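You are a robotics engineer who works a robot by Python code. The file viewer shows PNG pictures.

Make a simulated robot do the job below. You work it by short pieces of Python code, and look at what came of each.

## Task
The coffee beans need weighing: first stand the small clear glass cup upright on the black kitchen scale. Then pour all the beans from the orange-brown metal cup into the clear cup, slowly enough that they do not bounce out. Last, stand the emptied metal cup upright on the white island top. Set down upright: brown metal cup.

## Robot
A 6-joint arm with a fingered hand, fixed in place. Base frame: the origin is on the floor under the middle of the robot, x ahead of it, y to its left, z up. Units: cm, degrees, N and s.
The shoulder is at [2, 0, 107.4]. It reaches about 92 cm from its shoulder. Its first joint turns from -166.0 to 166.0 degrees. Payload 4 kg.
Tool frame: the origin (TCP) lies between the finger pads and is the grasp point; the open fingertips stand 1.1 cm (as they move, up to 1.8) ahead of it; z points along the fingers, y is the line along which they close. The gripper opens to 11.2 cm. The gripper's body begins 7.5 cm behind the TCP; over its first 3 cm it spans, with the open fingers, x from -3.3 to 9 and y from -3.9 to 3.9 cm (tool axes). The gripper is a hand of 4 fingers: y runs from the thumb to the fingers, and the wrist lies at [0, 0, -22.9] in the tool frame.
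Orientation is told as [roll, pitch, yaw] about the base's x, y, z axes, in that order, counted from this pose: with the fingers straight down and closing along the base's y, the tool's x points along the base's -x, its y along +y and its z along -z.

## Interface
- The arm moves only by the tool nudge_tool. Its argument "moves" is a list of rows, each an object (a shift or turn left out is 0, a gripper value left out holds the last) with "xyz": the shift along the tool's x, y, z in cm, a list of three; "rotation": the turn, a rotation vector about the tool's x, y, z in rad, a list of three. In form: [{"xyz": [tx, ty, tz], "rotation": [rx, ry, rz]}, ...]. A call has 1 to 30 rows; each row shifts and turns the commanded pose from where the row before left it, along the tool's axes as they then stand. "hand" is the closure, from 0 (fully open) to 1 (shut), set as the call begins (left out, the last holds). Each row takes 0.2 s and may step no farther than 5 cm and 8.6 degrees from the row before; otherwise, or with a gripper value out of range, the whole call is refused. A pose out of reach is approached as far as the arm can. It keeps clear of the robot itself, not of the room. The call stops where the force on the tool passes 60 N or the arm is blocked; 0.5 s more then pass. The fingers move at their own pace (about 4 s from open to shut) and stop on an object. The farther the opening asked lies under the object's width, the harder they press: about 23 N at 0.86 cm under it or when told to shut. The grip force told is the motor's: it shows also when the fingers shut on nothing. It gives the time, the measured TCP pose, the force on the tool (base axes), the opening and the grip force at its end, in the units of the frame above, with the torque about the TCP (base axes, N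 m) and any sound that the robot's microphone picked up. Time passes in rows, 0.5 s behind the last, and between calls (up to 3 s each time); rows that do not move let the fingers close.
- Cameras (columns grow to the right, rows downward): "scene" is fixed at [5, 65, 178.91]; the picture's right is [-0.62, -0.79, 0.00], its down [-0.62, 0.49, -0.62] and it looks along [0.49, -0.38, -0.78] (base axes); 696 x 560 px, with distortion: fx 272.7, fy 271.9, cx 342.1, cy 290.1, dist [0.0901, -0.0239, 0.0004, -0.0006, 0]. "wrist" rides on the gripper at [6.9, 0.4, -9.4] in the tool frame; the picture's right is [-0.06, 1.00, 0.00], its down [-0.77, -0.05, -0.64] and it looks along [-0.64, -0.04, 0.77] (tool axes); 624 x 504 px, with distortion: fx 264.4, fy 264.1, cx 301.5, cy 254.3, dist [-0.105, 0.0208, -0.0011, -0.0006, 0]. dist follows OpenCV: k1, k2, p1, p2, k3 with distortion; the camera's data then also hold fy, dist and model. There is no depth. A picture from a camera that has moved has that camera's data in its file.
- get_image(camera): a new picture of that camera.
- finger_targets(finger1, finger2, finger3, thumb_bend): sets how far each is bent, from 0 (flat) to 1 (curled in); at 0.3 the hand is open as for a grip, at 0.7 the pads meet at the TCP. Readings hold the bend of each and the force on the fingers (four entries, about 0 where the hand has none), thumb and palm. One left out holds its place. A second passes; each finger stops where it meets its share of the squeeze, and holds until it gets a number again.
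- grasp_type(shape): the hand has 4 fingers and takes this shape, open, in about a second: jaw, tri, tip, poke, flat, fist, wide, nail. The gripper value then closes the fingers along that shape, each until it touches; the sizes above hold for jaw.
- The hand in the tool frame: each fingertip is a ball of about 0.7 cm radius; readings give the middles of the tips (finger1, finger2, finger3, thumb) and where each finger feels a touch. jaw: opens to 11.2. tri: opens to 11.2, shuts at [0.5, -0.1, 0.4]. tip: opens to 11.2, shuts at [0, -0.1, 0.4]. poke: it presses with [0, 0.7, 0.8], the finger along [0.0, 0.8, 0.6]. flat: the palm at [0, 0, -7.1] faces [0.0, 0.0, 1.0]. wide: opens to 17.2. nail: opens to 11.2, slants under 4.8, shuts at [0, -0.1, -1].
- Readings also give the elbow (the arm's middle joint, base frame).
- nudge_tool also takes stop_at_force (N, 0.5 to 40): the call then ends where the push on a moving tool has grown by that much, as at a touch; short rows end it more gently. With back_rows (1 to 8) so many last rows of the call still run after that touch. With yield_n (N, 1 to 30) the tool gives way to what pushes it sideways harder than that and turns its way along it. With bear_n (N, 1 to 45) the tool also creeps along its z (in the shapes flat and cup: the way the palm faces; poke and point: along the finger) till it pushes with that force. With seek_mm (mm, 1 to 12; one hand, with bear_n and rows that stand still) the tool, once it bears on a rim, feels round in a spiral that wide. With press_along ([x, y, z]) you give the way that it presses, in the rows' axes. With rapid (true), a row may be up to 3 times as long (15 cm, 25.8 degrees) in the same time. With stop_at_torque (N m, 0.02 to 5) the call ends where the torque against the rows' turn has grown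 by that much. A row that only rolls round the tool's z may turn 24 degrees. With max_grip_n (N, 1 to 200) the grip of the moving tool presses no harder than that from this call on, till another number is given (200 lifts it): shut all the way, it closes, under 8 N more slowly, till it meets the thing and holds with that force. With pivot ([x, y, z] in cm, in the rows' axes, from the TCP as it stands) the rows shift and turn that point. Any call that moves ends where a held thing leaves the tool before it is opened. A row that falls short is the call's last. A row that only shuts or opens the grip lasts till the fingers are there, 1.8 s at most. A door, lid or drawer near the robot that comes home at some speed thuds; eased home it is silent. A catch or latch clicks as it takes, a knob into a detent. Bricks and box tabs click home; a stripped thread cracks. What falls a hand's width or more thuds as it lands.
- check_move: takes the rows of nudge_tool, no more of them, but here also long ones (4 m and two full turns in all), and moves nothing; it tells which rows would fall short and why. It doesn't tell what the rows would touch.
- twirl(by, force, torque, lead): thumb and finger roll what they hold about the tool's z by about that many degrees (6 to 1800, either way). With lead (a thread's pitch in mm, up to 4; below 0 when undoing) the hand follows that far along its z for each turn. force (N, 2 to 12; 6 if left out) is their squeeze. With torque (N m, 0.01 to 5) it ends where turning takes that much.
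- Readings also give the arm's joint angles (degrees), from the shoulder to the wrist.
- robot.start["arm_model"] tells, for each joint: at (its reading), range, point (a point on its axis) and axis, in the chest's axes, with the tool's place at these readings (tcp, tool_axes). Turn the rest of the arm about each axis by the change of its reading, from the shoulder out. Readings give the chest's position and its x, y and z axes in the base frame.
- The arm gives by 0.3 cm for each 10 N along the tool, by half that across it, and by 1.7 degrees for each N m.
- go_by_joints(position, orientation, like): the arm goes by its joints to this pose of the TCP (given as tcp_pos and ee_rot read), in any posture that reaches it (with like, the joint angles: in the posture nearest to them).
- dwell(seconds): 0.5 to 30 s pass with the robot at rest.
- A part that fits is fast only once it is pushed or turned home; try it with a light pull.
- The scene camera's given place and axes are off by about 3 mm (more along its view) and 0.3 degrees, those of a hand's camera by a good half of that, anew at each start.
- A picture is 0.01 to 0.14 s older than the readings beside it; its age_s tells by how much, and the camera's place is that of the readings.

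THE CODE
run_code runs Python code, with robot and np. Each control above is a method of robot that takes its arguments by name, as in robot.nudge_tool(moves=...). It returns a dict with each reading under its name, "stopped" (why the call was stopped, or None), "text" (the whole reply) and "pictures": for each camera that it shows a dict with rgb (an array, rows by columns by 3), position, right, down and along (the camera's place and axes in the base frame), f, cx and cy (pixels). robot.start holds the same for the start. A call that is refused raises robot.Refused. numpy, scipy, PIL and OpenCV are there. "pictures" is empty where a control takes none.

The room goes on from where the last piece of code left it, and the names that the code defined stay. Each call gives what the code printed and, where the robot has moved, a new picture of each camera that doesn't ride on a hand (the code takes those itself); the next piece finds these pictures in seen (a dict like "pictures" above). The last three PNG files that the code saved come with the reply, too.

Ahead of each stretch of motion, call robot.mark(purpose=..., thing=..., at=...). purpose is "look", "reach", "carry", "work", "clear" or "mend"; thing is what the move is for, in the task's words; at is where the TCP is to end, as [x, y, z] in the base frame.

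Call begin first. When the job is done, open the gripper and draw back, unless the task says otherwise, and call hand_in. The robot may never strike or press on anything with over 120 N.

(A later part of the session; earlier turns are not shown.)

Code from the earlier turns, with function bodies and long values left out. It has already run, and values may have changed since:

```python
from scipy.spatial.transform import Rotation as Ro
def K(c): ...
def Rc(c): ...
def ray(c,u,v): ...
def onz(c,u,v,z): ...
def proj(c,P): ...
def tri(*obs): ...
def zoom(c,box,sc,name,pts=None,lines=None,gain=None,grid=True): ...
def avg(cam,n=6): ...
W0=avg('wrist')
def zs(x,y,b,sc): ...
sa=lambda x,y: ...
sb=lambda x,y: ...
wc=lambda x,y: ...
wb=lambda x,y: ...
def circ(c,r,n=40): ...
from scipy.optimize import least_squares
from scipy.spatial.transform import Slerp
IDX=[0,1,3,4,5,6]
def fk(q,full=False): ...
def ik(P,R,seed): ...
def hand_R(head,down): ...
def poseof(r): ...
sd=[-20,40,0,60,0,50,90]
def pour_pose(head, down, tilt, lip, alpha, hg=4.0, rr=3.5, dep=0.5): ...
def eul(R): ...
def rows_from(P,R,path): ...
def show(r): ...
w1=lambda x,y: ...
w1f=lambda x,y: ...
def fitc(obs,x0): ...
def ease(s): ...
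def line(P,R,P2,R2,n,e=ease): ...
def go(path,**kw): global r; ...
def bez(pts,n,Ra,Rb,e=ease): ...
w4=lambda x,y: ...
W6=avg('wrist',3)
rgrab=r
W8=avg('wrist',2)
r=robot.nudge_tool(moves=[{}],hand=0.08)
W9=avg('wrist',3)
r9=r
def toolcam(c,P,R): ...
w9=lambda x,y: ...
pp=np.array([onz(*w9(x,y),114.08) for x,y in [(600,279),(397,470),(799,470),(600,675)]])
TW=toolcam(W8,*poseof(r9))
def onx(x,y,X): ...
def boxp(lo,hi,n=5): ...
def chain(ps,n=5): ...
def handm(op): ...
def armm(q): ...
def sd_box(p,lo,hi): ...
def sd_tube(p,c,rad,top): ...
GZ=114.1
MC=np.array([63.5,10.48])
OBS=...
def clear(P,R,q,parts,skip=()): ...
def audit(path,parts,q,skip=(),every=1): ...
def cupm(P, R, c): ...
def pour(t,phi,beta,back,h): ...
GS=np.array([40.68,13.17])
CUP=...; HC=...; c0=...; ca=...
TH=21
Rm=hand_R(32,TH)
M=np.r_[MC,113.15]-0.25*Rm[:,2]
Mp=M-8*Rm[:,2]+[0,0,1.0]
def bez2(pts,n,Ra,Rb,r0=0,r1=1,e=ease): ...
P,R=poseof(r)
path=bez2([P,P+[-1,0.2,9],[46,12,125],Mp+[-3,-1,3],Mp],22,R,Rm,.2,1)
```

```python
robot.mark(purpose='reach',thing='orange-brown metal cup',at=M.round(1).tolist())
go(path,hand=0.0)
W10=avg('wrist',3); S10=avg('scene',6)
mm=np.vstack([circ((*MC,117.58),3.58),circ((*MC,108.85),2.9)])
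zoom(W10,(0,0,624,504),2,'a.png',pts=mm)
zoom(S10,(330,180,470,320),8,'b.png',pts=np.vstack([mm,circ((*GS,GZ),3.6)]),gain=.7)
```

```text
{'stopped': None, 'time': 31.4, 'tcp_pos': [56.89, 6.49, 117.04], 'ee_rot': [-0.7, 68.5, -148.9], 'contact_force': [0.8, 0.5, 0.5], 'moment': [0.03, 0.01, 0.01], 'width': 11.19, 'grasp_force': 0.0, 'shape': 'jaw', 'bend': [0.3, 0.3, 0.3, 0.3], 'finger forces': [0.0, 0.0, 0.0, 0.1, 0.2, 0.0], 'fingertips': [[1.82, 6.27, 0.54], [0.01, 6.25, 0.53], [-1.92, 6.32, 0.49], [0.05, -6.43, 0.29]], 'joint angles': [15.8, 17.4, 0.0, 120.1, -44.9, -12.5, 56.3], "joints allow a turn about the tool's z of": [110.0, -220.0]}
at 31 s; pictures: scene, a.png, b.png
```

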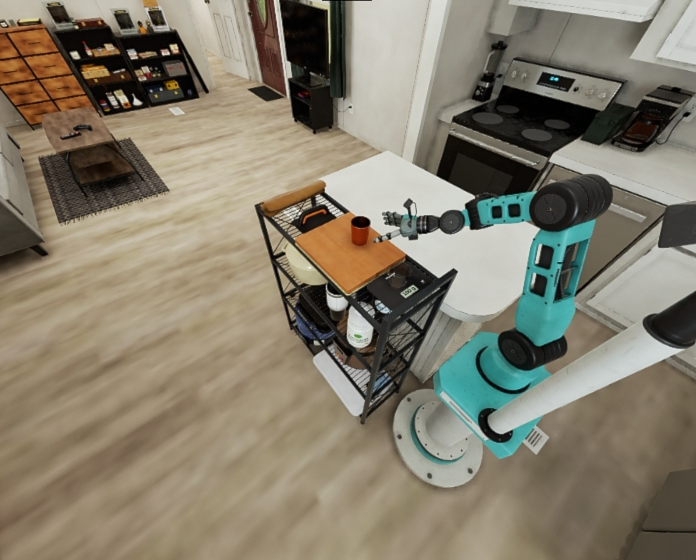

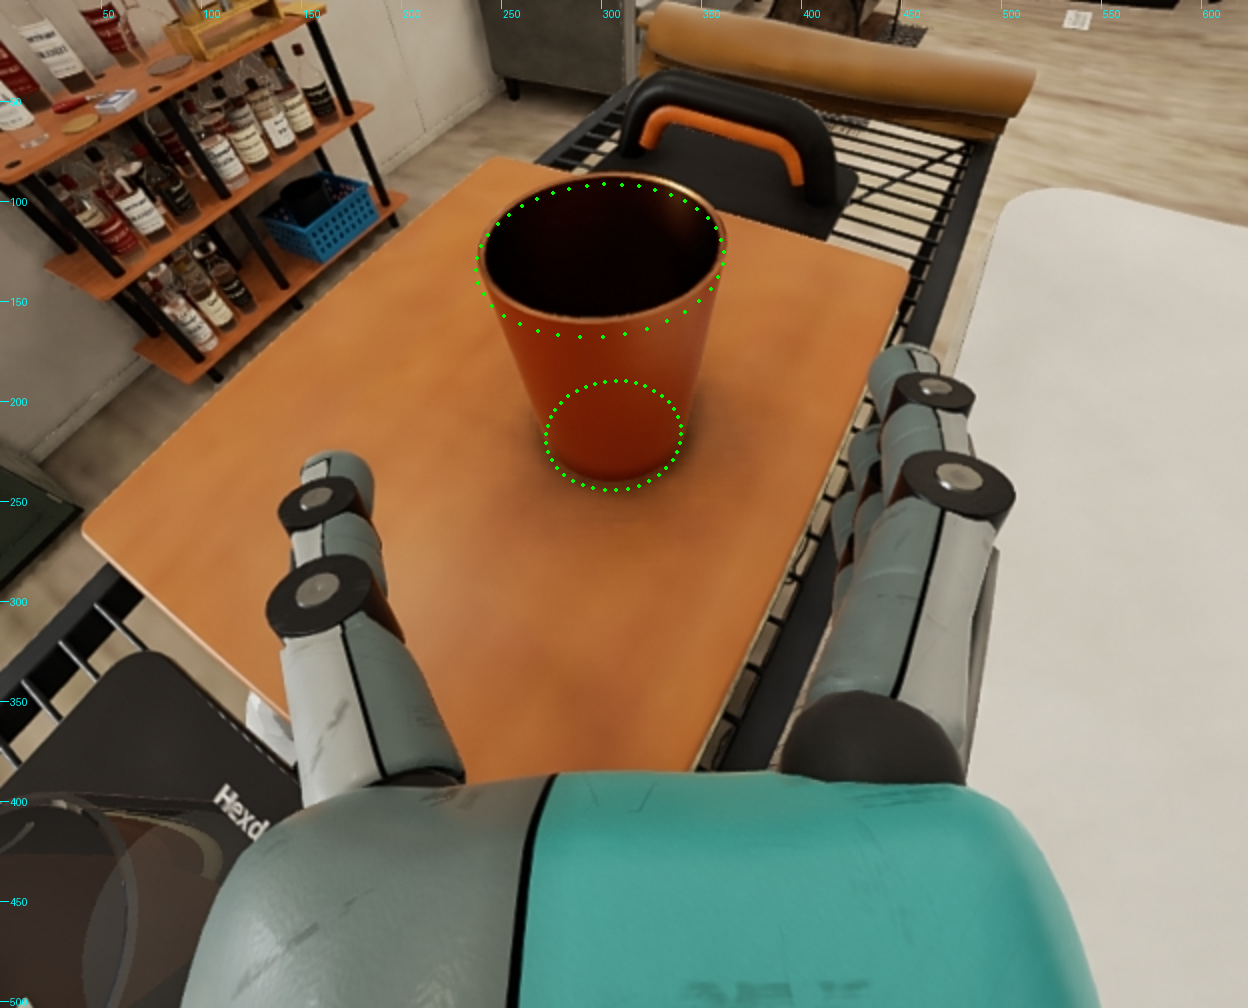

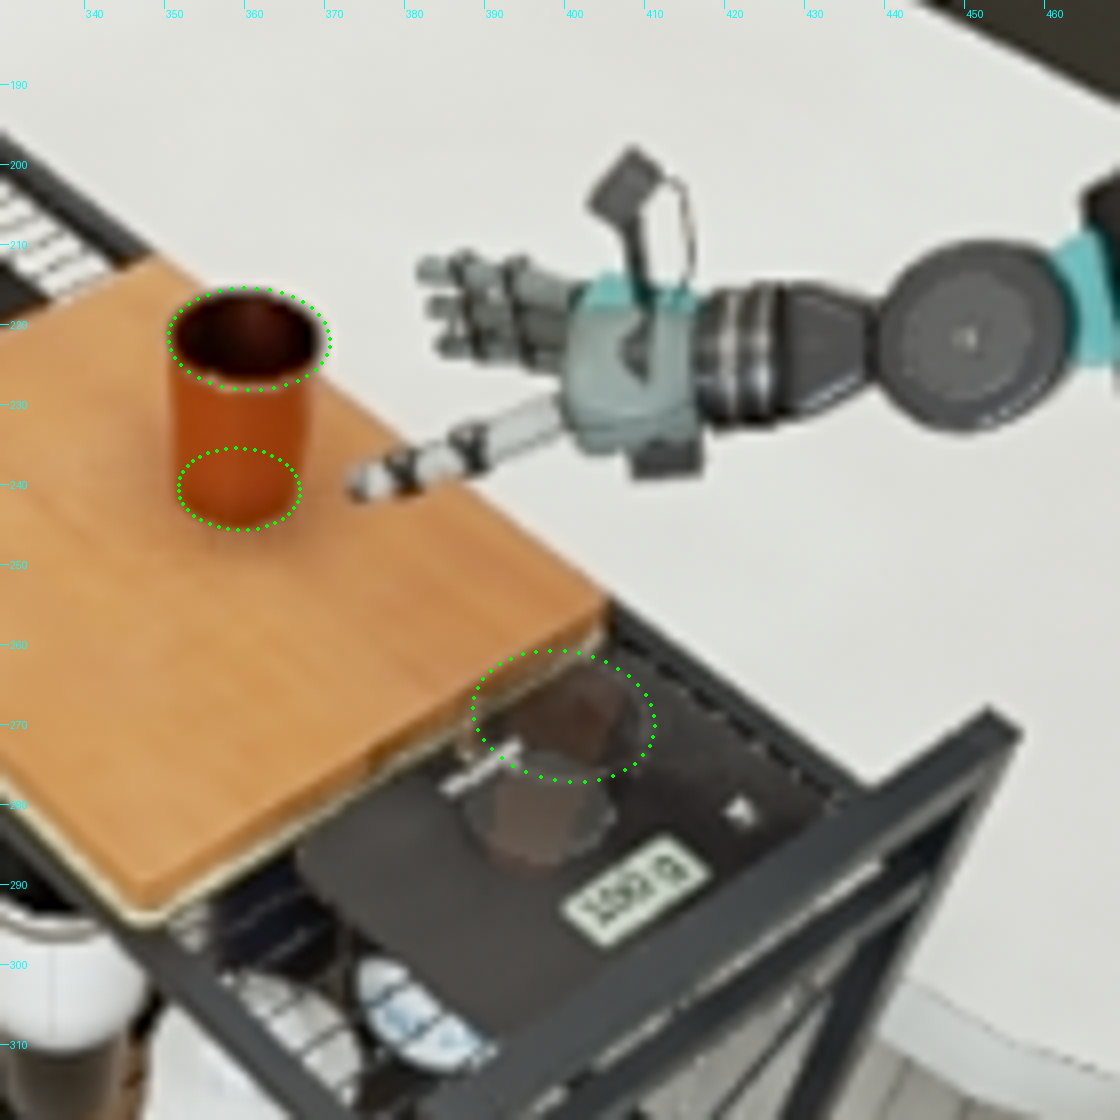

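```python
w10=lambda x,y:(W10,)+zs(x,y,(0,0),2)
f,res=fitc([w10(478,258),w10(727,240),w10(612,172),w10(595,323),w1f(1010,171),w1f(1117,285),w1f(995,420),w1f(893,300),wb(141,565),wb(457,578),wb(297,474),wb(297,662),sb(612,265),sb(850,270),sb(730,192),sb(730,347)],[63.7,10.4,117.4,3.5]); print(f,res)
print(tri(sa(102,447),wc(906,507),w4(427,504),w10(82,531)))
MC=np.array([63.7,10.52]); M=np.r_[MC,113.25]-0.2*Rm[:,2]
P,R=poseof(r)
go(bez([P,(P+M)/2+[0,0,-.3],M],8,R,Rm),stop_at_force=4)
W11=avg('wrist',3)
mm=np.vstack([circ((*MC,117.65),3.58),circ((*MC,108.85),2.9)])
zoom(W11,(0,0,624,504),2,'a.png',pts=mm)
```

```text
[ 63.52  10.6  117.75   3.57] [-0.18  0.21  0.4  -0.26 -0.    0.13  0.03 -0.08 -0.05 -0.1   0.23 -0.31 -0.06 -0.06 -0.12  0.21]
(array([ 47.48,  29.32, 108.83]), [0.06, 0.16, 0.15, 0.21])
{'stopped': None, 'time': 35.3, 'tcp_pos': [63.69, 10.44, 113.3], 'ee_rot': [0.4, 69.2, -147.6], 'contact_force': [-0.5, 0.8, -0.3], 'moment': [-0.03, 0.01, -0.02], 'width': 11.19, 'grasp_force': 0.1, 'shape': 'jaw', 'bend': [0.3, 0.3, 0.3, 0.3], 'finger forces': [0.1, 0.0, 0.0, 0.0, 0.1, 0.1], 'fingertips': [[1.82, 6.27, 0.54], [0.01, 6.25, 0.53], [-1.92, 6.32, 0.49], [0.05, -6.43, 0.29]], 'joint angles': [7.7, 27.9, 0.0, 109.9, -38.9, -17.1, 60.0], "joints allow a turn about the tool's z of": [110.0, -230.0]}
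at 35 s; pictures: scene, a.png
```

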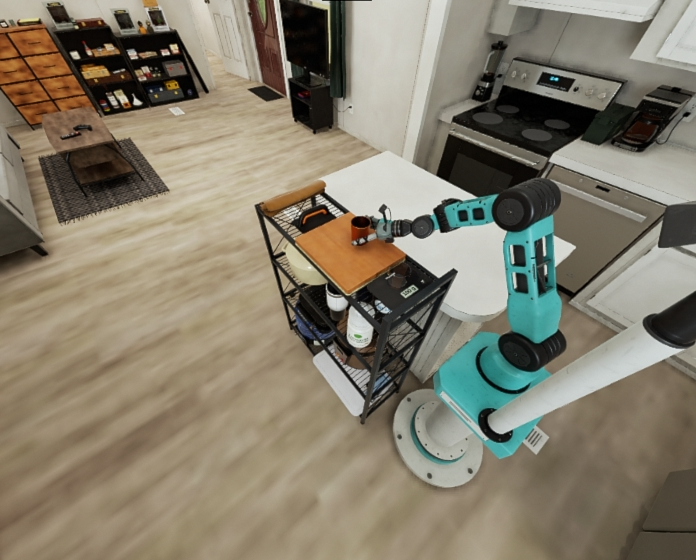

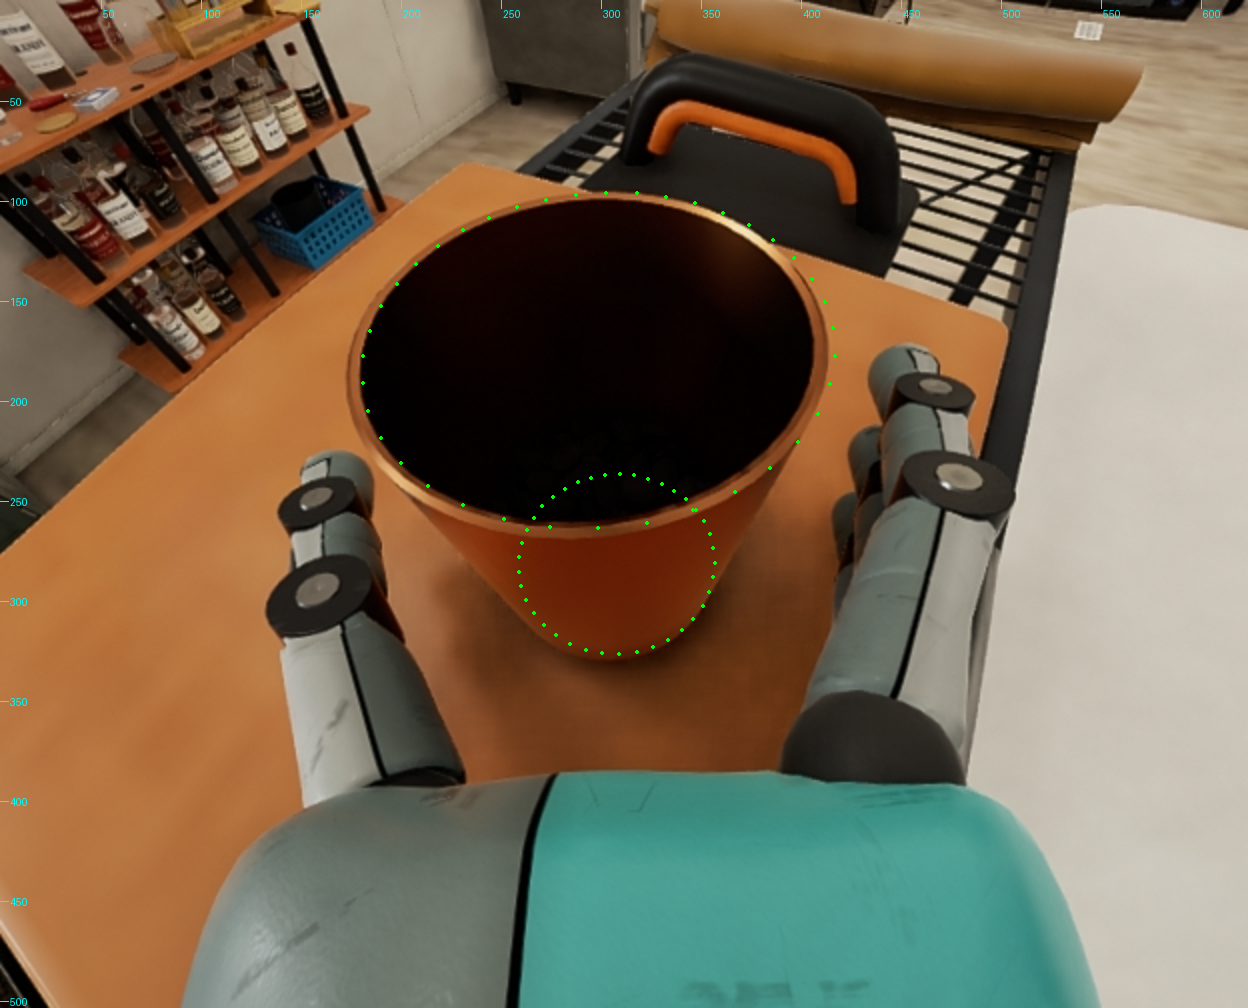

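```python
r=robot.nudge_tool(moves=[{}],hand=1.0,max_grip_n=15); show(r); rm=r
W12=avg('wrist',6)
zoom(W12,(0,0,624,504),2,'a.png',pts=mm,gain=.6)
```

```text
{'stopped': None, 'time': 38.4, 'tcp_pos': [63.66, 10.46, 113.28], 'ee_rot': [0.4, 69.2, -147.6], 'contact_force': [0.3, 0.7, 0.5], 'mean force': [-0.07, -0.05, 0.13], 'moment': [0.0, -0.02, -0.01], 'width': 5.79, 'grasp_force': 15.0, 'shape': 'jaw', 'bend': [0.51, 0.51, 0.51, 0.48], 'finger forces': [5.1, 5.0, 5.1, 0.0, 15.0, 0.1], 'fingertips': [[1.89, 3.44, 0.38], [0.01, 3.32, 0.44], [-1.88, 3.28, 0.44], [-0.03, -4.04, 0.3]], 'touch': [[1.9, 2.9, 0.3], [0.0, 2.89, 0.37], [-1.91, 2.85, 0.42], [-0.05, -3.51, 0.21]], 'joint angles': [7.7, 27.9, 0.0, 110.0, -38.9, -17.1, 60.0], "joints allow a turn about the tool's z of": [110.0, -230.0]}
at 38 s; pictures: scene, a.png
```

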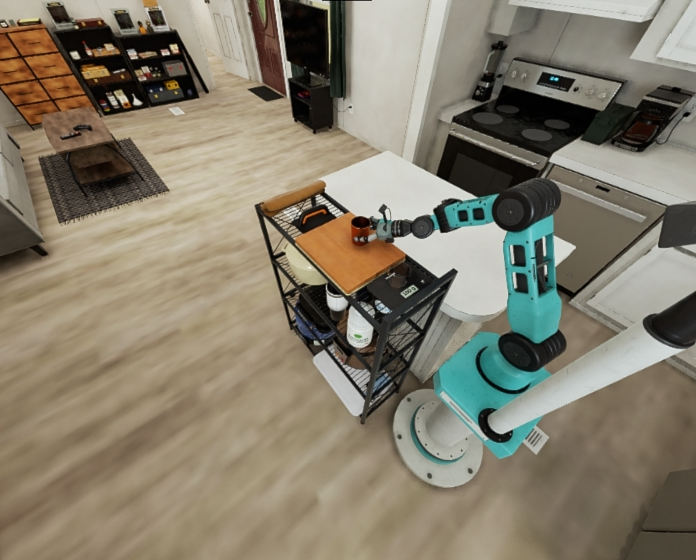

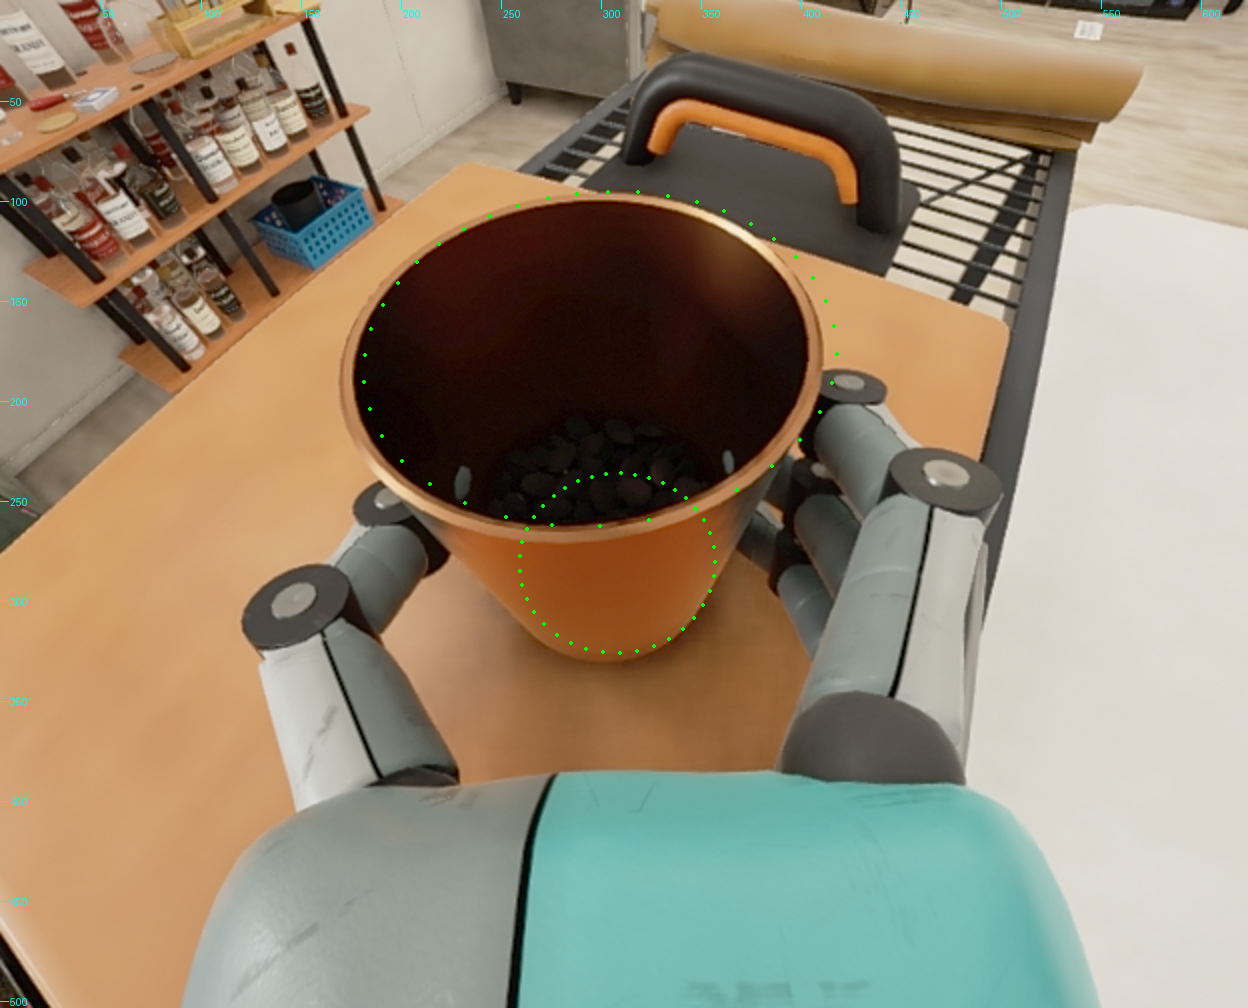

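```python
w12=lambda x,y:(W12,)+zs(x,y,(0,0),2)
o=[w12(339,378),w12(824,350),w12(605,193),w12(575,543),w12(378,482),w12(750,232)]
def f(x): return [np.linalg.norm(onz(c,u,v,117.65)[:2]-x[:2])-x[2] for c,u,v in o]
s=least_squares(f,[63.6,10.6,3.6]); print(s.x.round(2),s.fun.round(2))
Pm_,Rm_=poseof(rm); CUP,ca,c0=cupm(Pm_,Rm_,s.x[:2]); c0=c0+.05*ca; print(ca,c0)
HC=dict(handm(0),cup=CUP); HC['cam']=np.vstack([chain([[3,.4,-11,1.2],[7.7,.4,-10.4,1.2]]),[[7.7,.4,-10.4,2.1]]])
def hb(t): return np.interp(t,[55,70,85,100,115,135],[1.7,1.3,1.0,.9,.8,.6]),np.interp(t,[55,70,85,100,115,135],[2.3,1.5,.85,.4,.25,.7])
def PP(t): return pour(t,162,np.interp(t,[55,85,135],[56,46,40]),*hb(t))
P,R=poseof(r); P1,R1=PP(60)
path=bez2([P,P+[0,0,7],P1+[6,-1,4],P1],22,R,R1,.12,1)
q=audit(path,HC,r['joint angles'],skip=['metal'],every=2)
print([round(np.degrees(np.arccos(min(1,(R_@ca)[2])))) for _,R_ in path])
audit([PP(t) for t in range(65,136,10)],HC,q,skip=['metal'])
print(robot.check_move(moves=rows_from(P,R,path+[PP(t) for t in range(65,136,10)]))['text'])
```

```text
[63.45 10.71  3.67] [-0.02 -0.01 -0.   -0.01  0.03  0.01]
[ 0.93482568  0.00247909 -0.35509831] [ 4.0496007  -0.31375169 -1.59141029]
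0 [ 63.7  10.5 113.4] [  8.  28. 110. -38. -17.  60.] 0.0 {'cart': ('cup', 0.1)}
2 [ 63.6  10.5 114.3] [  8.  27. 110. -38. -16.  61.] 0.0 {'cart': ('cup', 1.0)}
4 [ 63.2  10.4 115.7] [  9.  26. 108. -40. -13.  58.] 0.0 {'cart': ('cup', 2.3)}
6 [ 62.1  10.4 117.3] [ 11.  25. 107. -45.  -8.  51.] 0.0 {'cart': ('cup', 3.5)}
8 [ 60.3  10.4 118.6] [ 13.  24. 105. -51.  -2.  41.] 0.0 {'cart': ('cup', 4.5)}
10 [ 57.9  10.4 119.4] [ 16.  23. 104. -57.   5.  29.] 0.0 {'cart': ('cup', 5.1)}
12 [ 55.1  10.5 119.6] [ 18.  22. 104. -61.  12.  17.] 0.0 {'glass': ('thumb', 5.7), 'cart': ('cup', 5.2)}
14 [ 52.4  10.6 119.3] [ 19.  21. 103. -64.  19.   6.] 0.0 {'glass': ('thumb', 4.3), 'cart': ('cup', 4.9)}
16 [ 50.2  10.8 118.6] [ 19.  20. 104. -64.  25.  -4.] 0.0 {'glass': ('thumb', 3.0), 'cart': ('cup', 4.4)}
18 [ 48.6  11.  117.8] [ 18.  19. 105. -64.  29. -12.] 0.0 {'glass': ('cup', 2.0), 'cart': ('cup', 3.8)}
20 [ 47.7  11.1 117.3] [ 17.  18. 105. -63.  31. -17.] 0.0 {'glass': ('cup', 1.1), 'cart': ('cup', 3.4)}
21 [ 47.6  11.2 117.3] [ 17.  18. 105. -63.  31. -18.] 0.0 {'glass': ('cup', 1.0), 'cart': ('cup', 3.4)}
[0, 0, 0, 1, 3, 5, 8, 12, 16, 21, 25, 30, 35, 39, 44, 48, 51, 54, 57, 58, 60, 60]
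0 [ 47.4  11.2 117.5] [ 16.  15. 108. -59.  30. -23.] 0.0 {'glass': ('cup', 0.9), 'cart': ('cup', 3.8)}
1 [ 46.8  11.4 117.9] [ 14.  10. 113. -51.  27. -34.] 0.0 {'glass': ('cup', 0.8), 'cart': ('cup', 4.8)}
2 [ 46.1  11.7 118.3] [ 11.   5. 118. -43.  21. -43.] 0.0 {'glass': ('cup', 0.8), 'cart': ('thumb', 5.6)}
3 [ 45.5  11.9 118.8] [  8.   0. 124. -36.  13. -51.] 0.0 {'glass': ('cup', 1.0), 'cart': ('cup', 5.8)}
4 [ 44.7  12.2 119.2] [  5.  -4. 131. -31.   3. -58.] 0.0 {'glass': ('cup', 1.2), 'rail': ('cam', 5.6), 'cart': ('cup', 5.6)}
5 [ 43.8  12.5 119.6] [  0.  -7. 137. -25.  -8. -64.] 0.0 {'glass': ('cup', 1.5), 'rail': ('cam', 3.9), 'cart': ('cup', 5.5)}
6 [ 42.8  12.8 120.1] [ -5.  -9. 143. -18. -19. -68.] 0.0 {'glass': ('cup', 1.6), 'rail': ('cam', 2.4), 'cart': ('cup', 5.7)}
7 [ 41.7  13.1 120.5] [-13. -10. 147.  -9. -31. -69.] 0.56 {'glass': ('cup', 1.7), 'rail': ('cam', 0.8), 'cart': ('cam', 5.8)}
would fall short: row 30 (row 30: joint 3 at its end (1 is at the shoulder); short by 0.4 cm and 3.0 degrees; no clear posture reaches the last pose from here; it does with the tool turned by [-6.0, 5.0, -13.0] degrees about the base axes)
fingertips at the last pose, as now bent (base frame): [[40.6, 16.8, 120.4], [41.4, 16.0, 122.0], [42.2, 15.3, 123.6], [42.7, 9.6, 118.7]]
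at 38 s; pictures: scene
```

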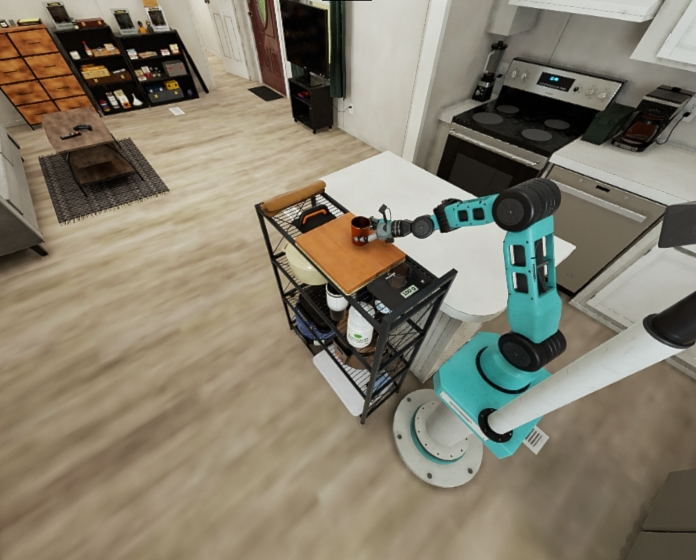

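```python
def f(x): return [np.linalg.norm(onz(c,u,v,117.78)[:2]-x[:2])-x[2] for c,u,v in o]
s=least_squares(f,[63.6,10.6,3.6]); print(s.x.round(2)); c0=Rm_.T@(np.r_[s.x[:2],117.78]-Pm_)
RIMT=(circ((*s.x[:2],117.78),s.x[2])-Pm_)@Rm_
P,R=poseof(r); P1,R1=PP(55); P1=P1+[0,0,.3]
path=bez2([P,P+[0,0,7],P1+[6,-1,4],P1],22,R,R1,.12,1)
robot.mark(purpose='carry',thing='orange-brown metal cup',at=P1.round(1).tolist())
go(path)
def look():
    global Wn,Sn
    Wn=avg('wrist',4); Sn=avg('scene',5); P,R=poseof(r); rim=RIMT@R.T+P; lip=rim[rim[:,2].argmin()]
    print('tilt',np.degrees(np.arccos((R@ca)[2])).round(1),'lip-glass',(lip-np.r_[GS,GZ]).round(2))
    pts=np.vstack([rim,circ((*GS,GZ),3.6)])
    zoom(Wn,(0,0,624,504),2,'a.png',pts=pts,gain=.55); zoom(Sn,(350,215,470,325),8,'b.png',pts=pts,gain=.7)
look()
```

```text
[63.33 10.62  3.59]
{'stopped': None, 'time': 43.0, 'tcp_pos': [47.81, 11.01, 117.23], 'ee_rot': [47.1, 22.0, -35.9], 'contact_force': [0.4, -0.1, -1.6], 'moment': [-0.05, 0.02, -0.01], 'width': 5.78, 'grasp_force': 15.2, 'shape': 'jaw', 'bend': [0.51, 0.51, 0.51, 0.48], 'finger forces': [4.9, 5.1, 5.1, 0.0, 15.9, 0.0], 'fingertips': [[1.89, 3.44, 0.38], [0.01, 3.32, 0.44], [-1.88, 3.28, 0.44], [-0.03, -4.04, 0.3]], 'touch': [[1.99, 2.93, 0.29], [-0.02, 2.86, 0.39], [-1.94, 2.8, 0.44], [-0.02, -3.49, 0.21]], 'joint angles': [18.3, 20.7, 0.0, 102.4, -67.0, 32.6, -11.6], "joints allow a turn about the tool's z of": [180.0, -160.0]}
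tilt 54.8 lip-glass [ 1.39 -0.99  2.68]
at 43 s; pictures: scene, a.png, b.png
```

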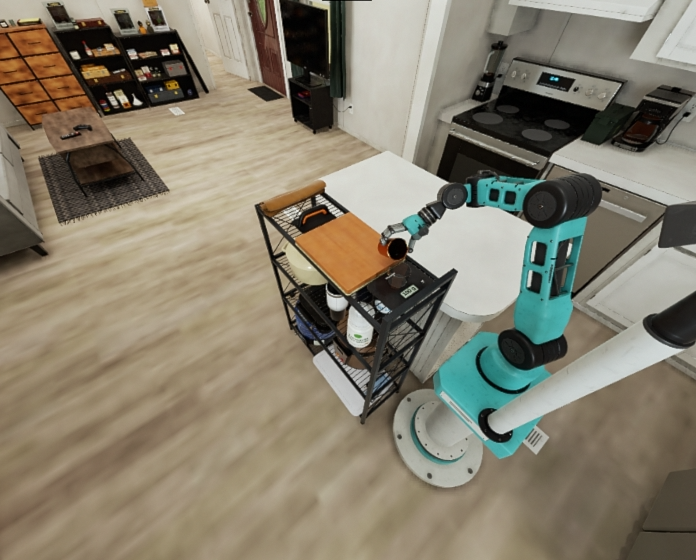

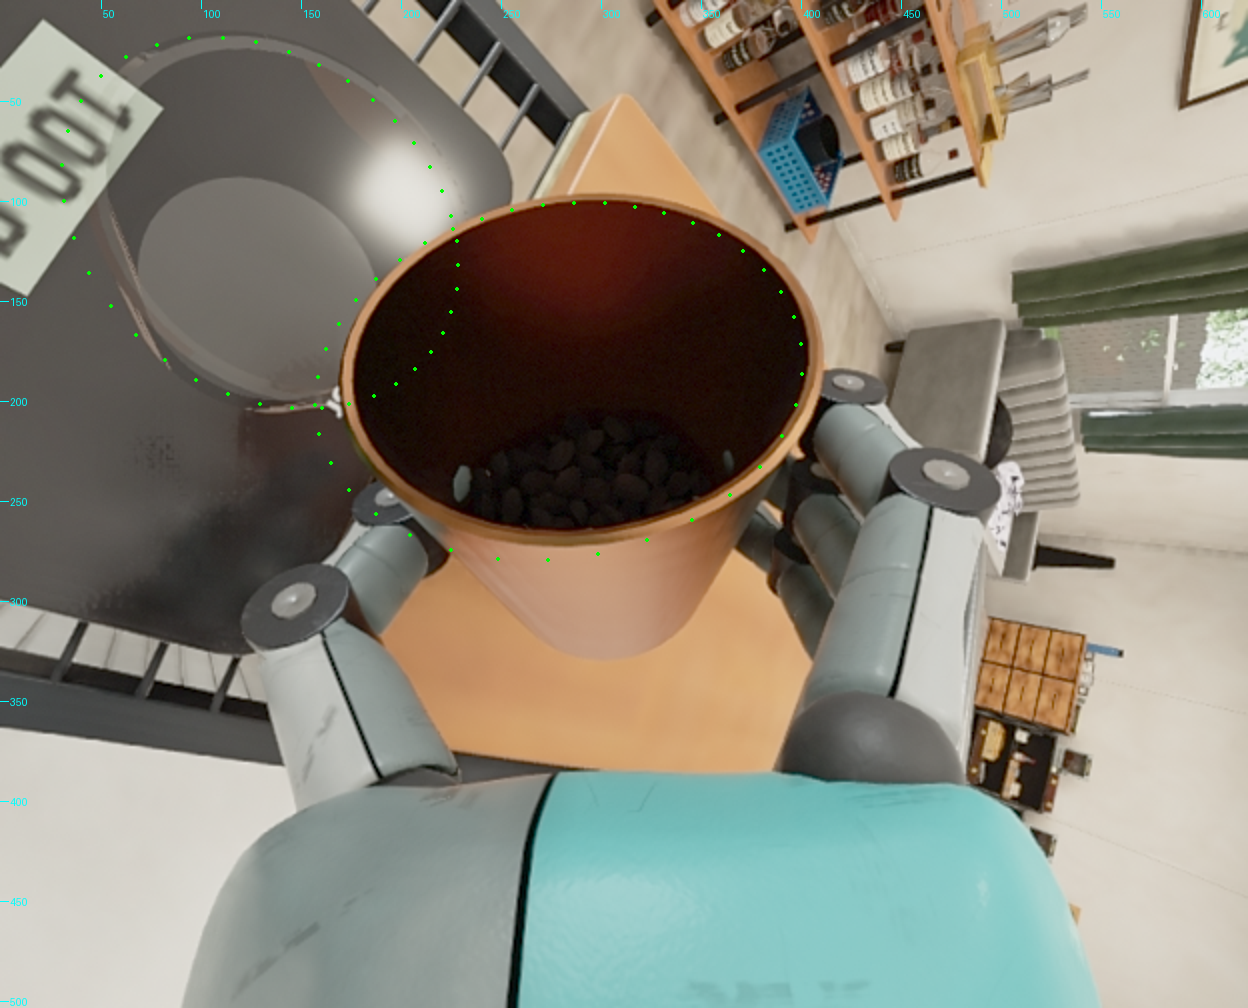

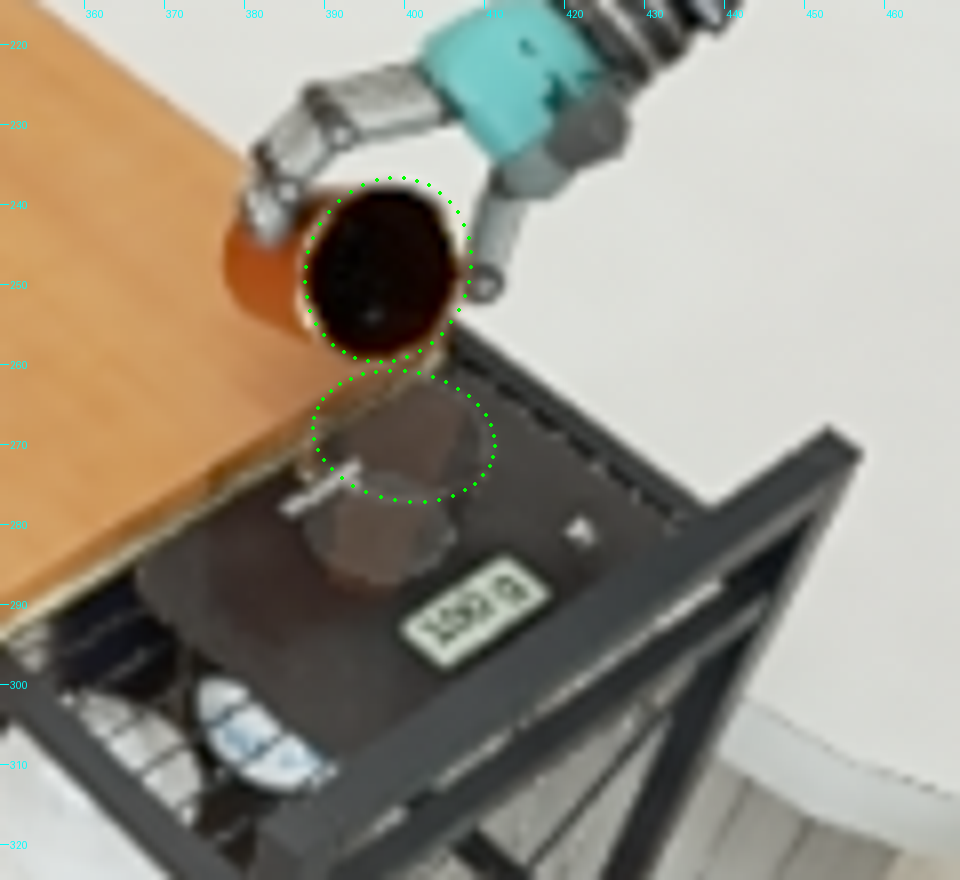

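```python
recs=[(W0,robot.start),(W6,rgrab),(W9,r9),(W12,rm),(Wn,r)]
cs=[];rs=[]
for c,rr in recs:
    P,R=poseof(rr); Pf,Rf=fk(np.array(rr['joint angles'])); t=toolcam(c,Pf,Rf)
    print((P-Pf).round(2),np.degrees(Ro.from_matrix(Rf.T@R).as_rotvec()).round(2),t['position'].round(2),t['along'].round(3)); cs.append(t['position']); rs.append(Rc(t))
Rt=Ro.from_matrix(rs).mean().as_matrix(); ct=np.array([6.9,.4,-9.4]); print(np.mean(cs,0))
def best(rr):
    P,R=poseof(rr); Pf,Rf=fk(np.array(rr['joint angles'])); return (P+Pf)/2,Ro.from_matrix([R,Rf,Rf]).mean().as_matrix()
def wcam(c,P,R):
    d=dict(c); d['position']=P+R@ct; d['right'],d['down'],d['along']=Rt@R.T; return d
Pm_,Rm_=best(rm); c=wcam(W12,Pm_,Rm_); oo=[(c,u,v) for _,u,v in o]
def fit3(oo,x0,rad):
    s=least_squares(lambda x:[np.linalg.norm(onz(c,u,v,x[2])[:2]-x[:2])-rad for c,u,v in oo],x0); return s.x,s.fun.round(2)
mr,res=fit3(oo,[63.5,10.6,117.7],3.57); print('metal',mr.round(2),res,Rm_.T@(mr-Pm_),c0)
c9=wcam(W9,*best(r9)); cn=wcam(Wn,*best(r)); f2=lambda c,pts:[(c,)+zs(x,y,(0,0),2) for x,y in pts]
o9=f2(c9,[(600,279),(397,470),(799,470),(600,675)]); on=f2(cn,[(240,34),(96,170),(468,215),(300,414),(170,366),(400,100)])
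print('glass',fit3(o9,[40.7,13.1,114],3.58),fit3(on,[40.7,13.1,114],3.58),fitc(o9+on,[40.7,13.1,114,3.6]))
```

```text
[-0.06  0.03 -0.  ] [-0.   -0.16  0.07] [ 7.11  0.52 -9.47] [-0.64  -0.041  0.767]
[-0.1   0.1   0.11] [ 0.02  0.07 -0.07] [ 6.81  0.37 -9.52] [-0.64  -0.041  0.767]
[ 0.08 -0.1   0.03] [ 0.    0.11 -0.04] [ 6.93  0.3  -9.53] [-0.641 -0.042  0.767]
[ 0.01  0.02 -0.03] [-0.25 -0.03  0.05] [ 6.95  0.27 -9.43] [-0.641 -0.04   0.766]
[-0.1  -0.01 -0.03] [ 0.1   0.15 -0.07] [ 7.12  0.54 -9.38] [-0.639 -0.04   0.768]
[ 6.98290031  0.40010395 -9.46570321]
metal [ 63.39  10.52 117.75] [-0.02 -0.01  0.   -0.    0.03  0.01] [ 4.09842033 -0.18976261 -1.75320676] [ 4.13669236 -0.2987732  -1.78444797]
glass (array([ 40.77382567,  13.06634971, 114.13540293]), array([-0.,  0.,  0., -0.])) (array([ 41.05797933,  12.90119429, 114.53913475]), array([ 0.05, -0.16, -0.1 , -0.03,  0.14,  0.09])) (array([ 40.92,  13.02, 114.34,   3.57]), array([-0.18, -0.04, -0.12,  0.04, -0.  , -0.21,  0.04,  0.13,  0.21,  0.13]))
at 43 s; pictures: none, as the robot has not moved
```

```python
GS=np.array([40.85,13.03]); GZ=114.22; c0=np.array([4.1,-.22,-1.75]); RIMT=(circ(mr,3.57,120)-Pm_)@Rm_
def go(path,start=None,**kw):
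    global r,CMD
    P,R=start if start is not None else best(r); r=robot.nudge_tool(moves=rows_from(P,R,path),**kw); CMD=path[-1]; show(r); return r
def look():
    global Wn,Sn
    P,R=best(r); Wn=wcam(avg('wrist',4),P,R); Sn=avg('scene',5); rim=RIMT@R.T+P; lip=rim[rim[:,2].argmin()]
    print('tilt',np.degrees(np.arccos((R@ca)[2])).round(1),'lip-glass',(lip-np.r_[GS,GZ]).round(2))
    pts=np.vstack([rim[::5],[lip],circ((*GS,GZ),3.6,24)])
    zoom(Wn,(0,0,624,504),2,'a.png',pts=pts,gain=.55); zoom(Sn,(350,215,470,325),8,'b.png',gain=.7)
robot.mark(purpose='work',thing='pour the coffee beans into the clear cup',at=PP(120)[0].round(1).tolist())
ts=55+33*np.sin(np.linspace(0,1,19)[1:]*np.pi/2*.85)/np.sin(np.pi/2*.85)
go([PP(t) for t in ts],stop_at_force=3); look()
```

```text
{'stopped': None, 'time': 47.3, 'tcp_pos': [46.18, 11.57, 118.34], 'ee_rot': [47.3, -12.6, -33.2], 'contact_force': [0.3, -0.3, -1.4], 'moment': [0.01, -0.01, -0.03], 'width': 5.78, 'grasp_force': 14.8, 'shape': 'jaw', 'bend': [0.51, 0.51, 0.51, 0.48], 'finger forces': [5.0, 5.1, 5.1, 0.0, 15.8, 0.0], 'fingertips': [[1.89, 3.44, 0.38], [0.01, 3.32, 0.44], [-1.88, 3.28, 0.44], [-0.03, -4.04, 0.3]], 'touch': [[1.93, 2.86, 0.31], [0.02, 2.84, 0.4], [-1.94, 2.75, 0.37], [-0.03, -3.46, 0.2]], 'joint angles': [10.1, 3.5, 0.0, 119.9, -40.6, 18.5, -45.6], "joints allow a turn about the tool's z of": [210.0, -120.0]}
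tilt 88.2 lip-glass [ 0.93 -0.32  0.71]
at 48 s; pictures: scene, a.png, b.png
```

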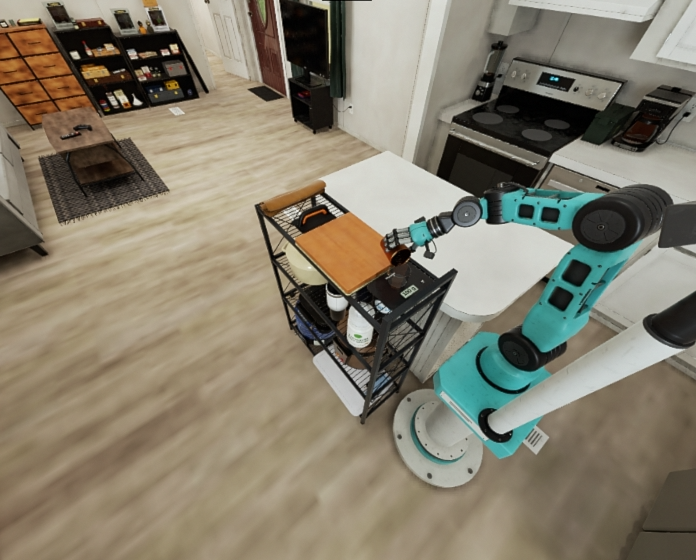

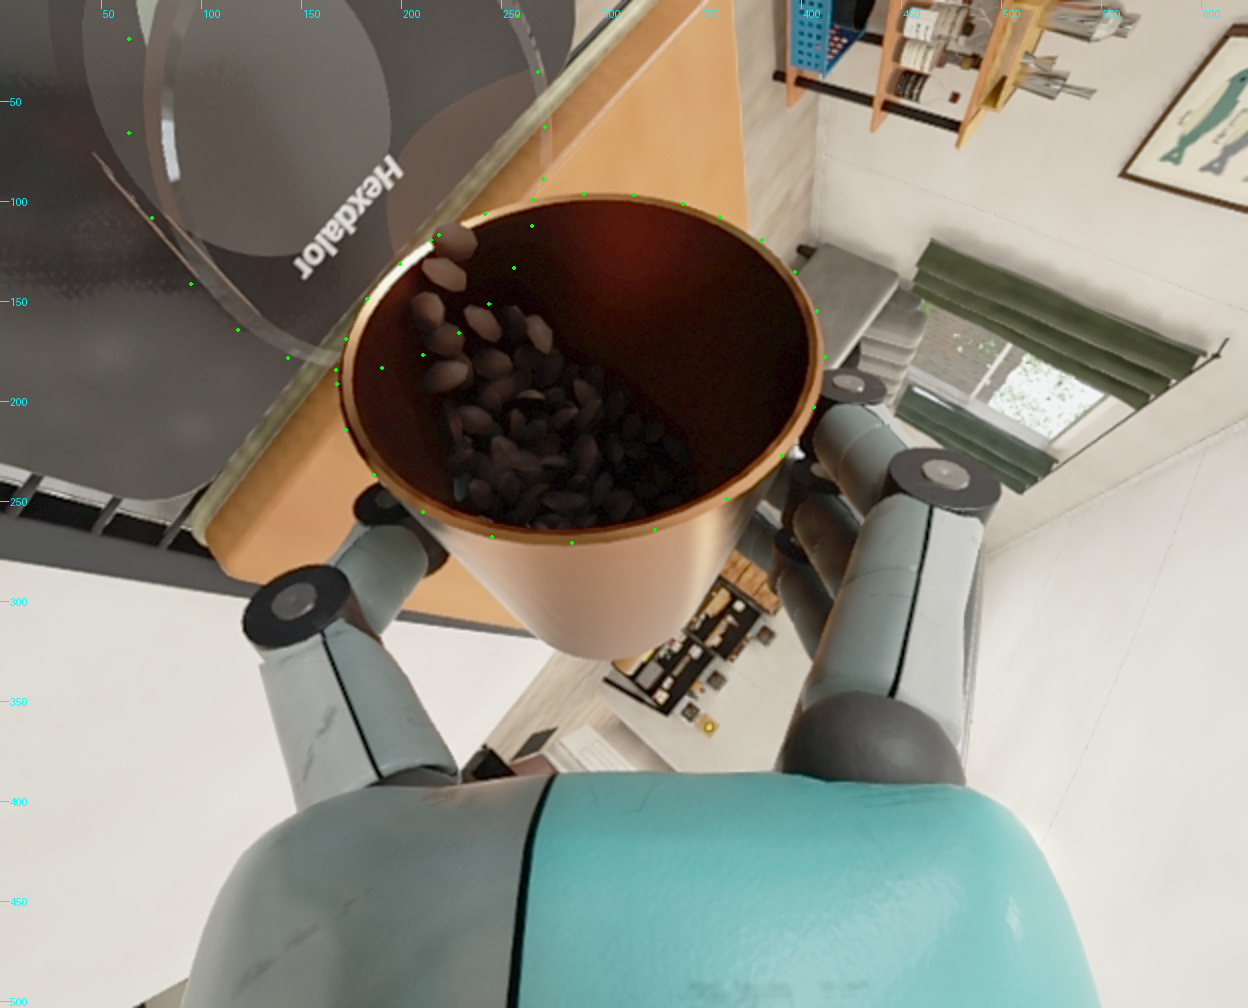

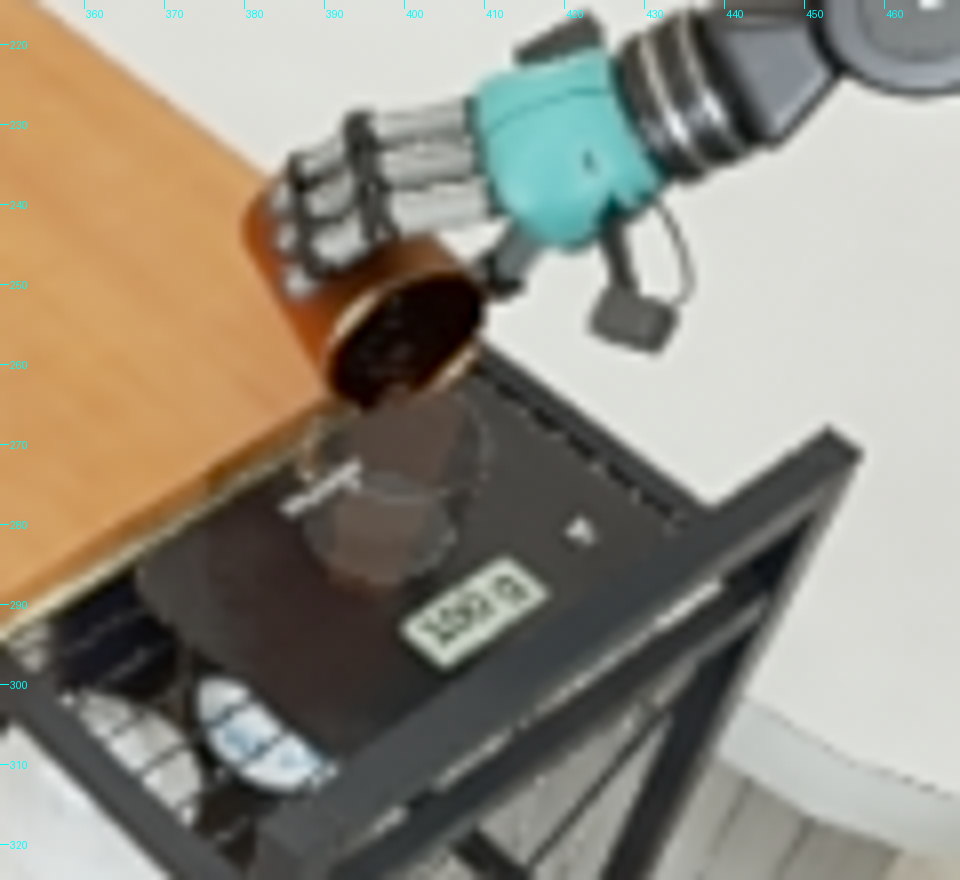

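```python
go([PP(t) for t in np.linspace(88,103,31)[1:]],start=CMD,stop_at_force=3); look()
```

```text
{'stopped': None, 'time': 54.4, 'tcp_pos': [45.01, 12.0, 119.06], 'ee_rot': [49.3, -27.5, -33.9], 'contact_force': [0.4, 1.2, -1.0], 'moment': [-0.01, -0.02, -0.03], 'width': 5.78, 'grasp_force': 14.8, 'shape': 'jaw', 'bend': [0.51, 0.51, 0.51, 0.48], 'finger forces': [4.9, 5.1, 5.0, 0.1, 15.7, 0.0], 'fingertips': [[1.89, 3.44, 0.38], [0.01, 3.32, 0.44], [-1.88, 3.28, 0.44], [-0.03, -4.04, 0.3]], 'touch': [[1.94, 2.82, 0.39], [-0.03, 2.88, 0.4], [-2.0, 2.75, 0.42], [-0.02, -3.52, 0.15]], 'joint angles': [5.5, -2.9, 0.0, 129.0, -31.7, 5.6, -56.9], "joints allow a turn about the tool's z of": [230.0, -110.0]}
tilt 103.1 lip-glass [ 0.75 -0.2   0.39]
at 55 s; pictures: scene, a.png, b.png
```

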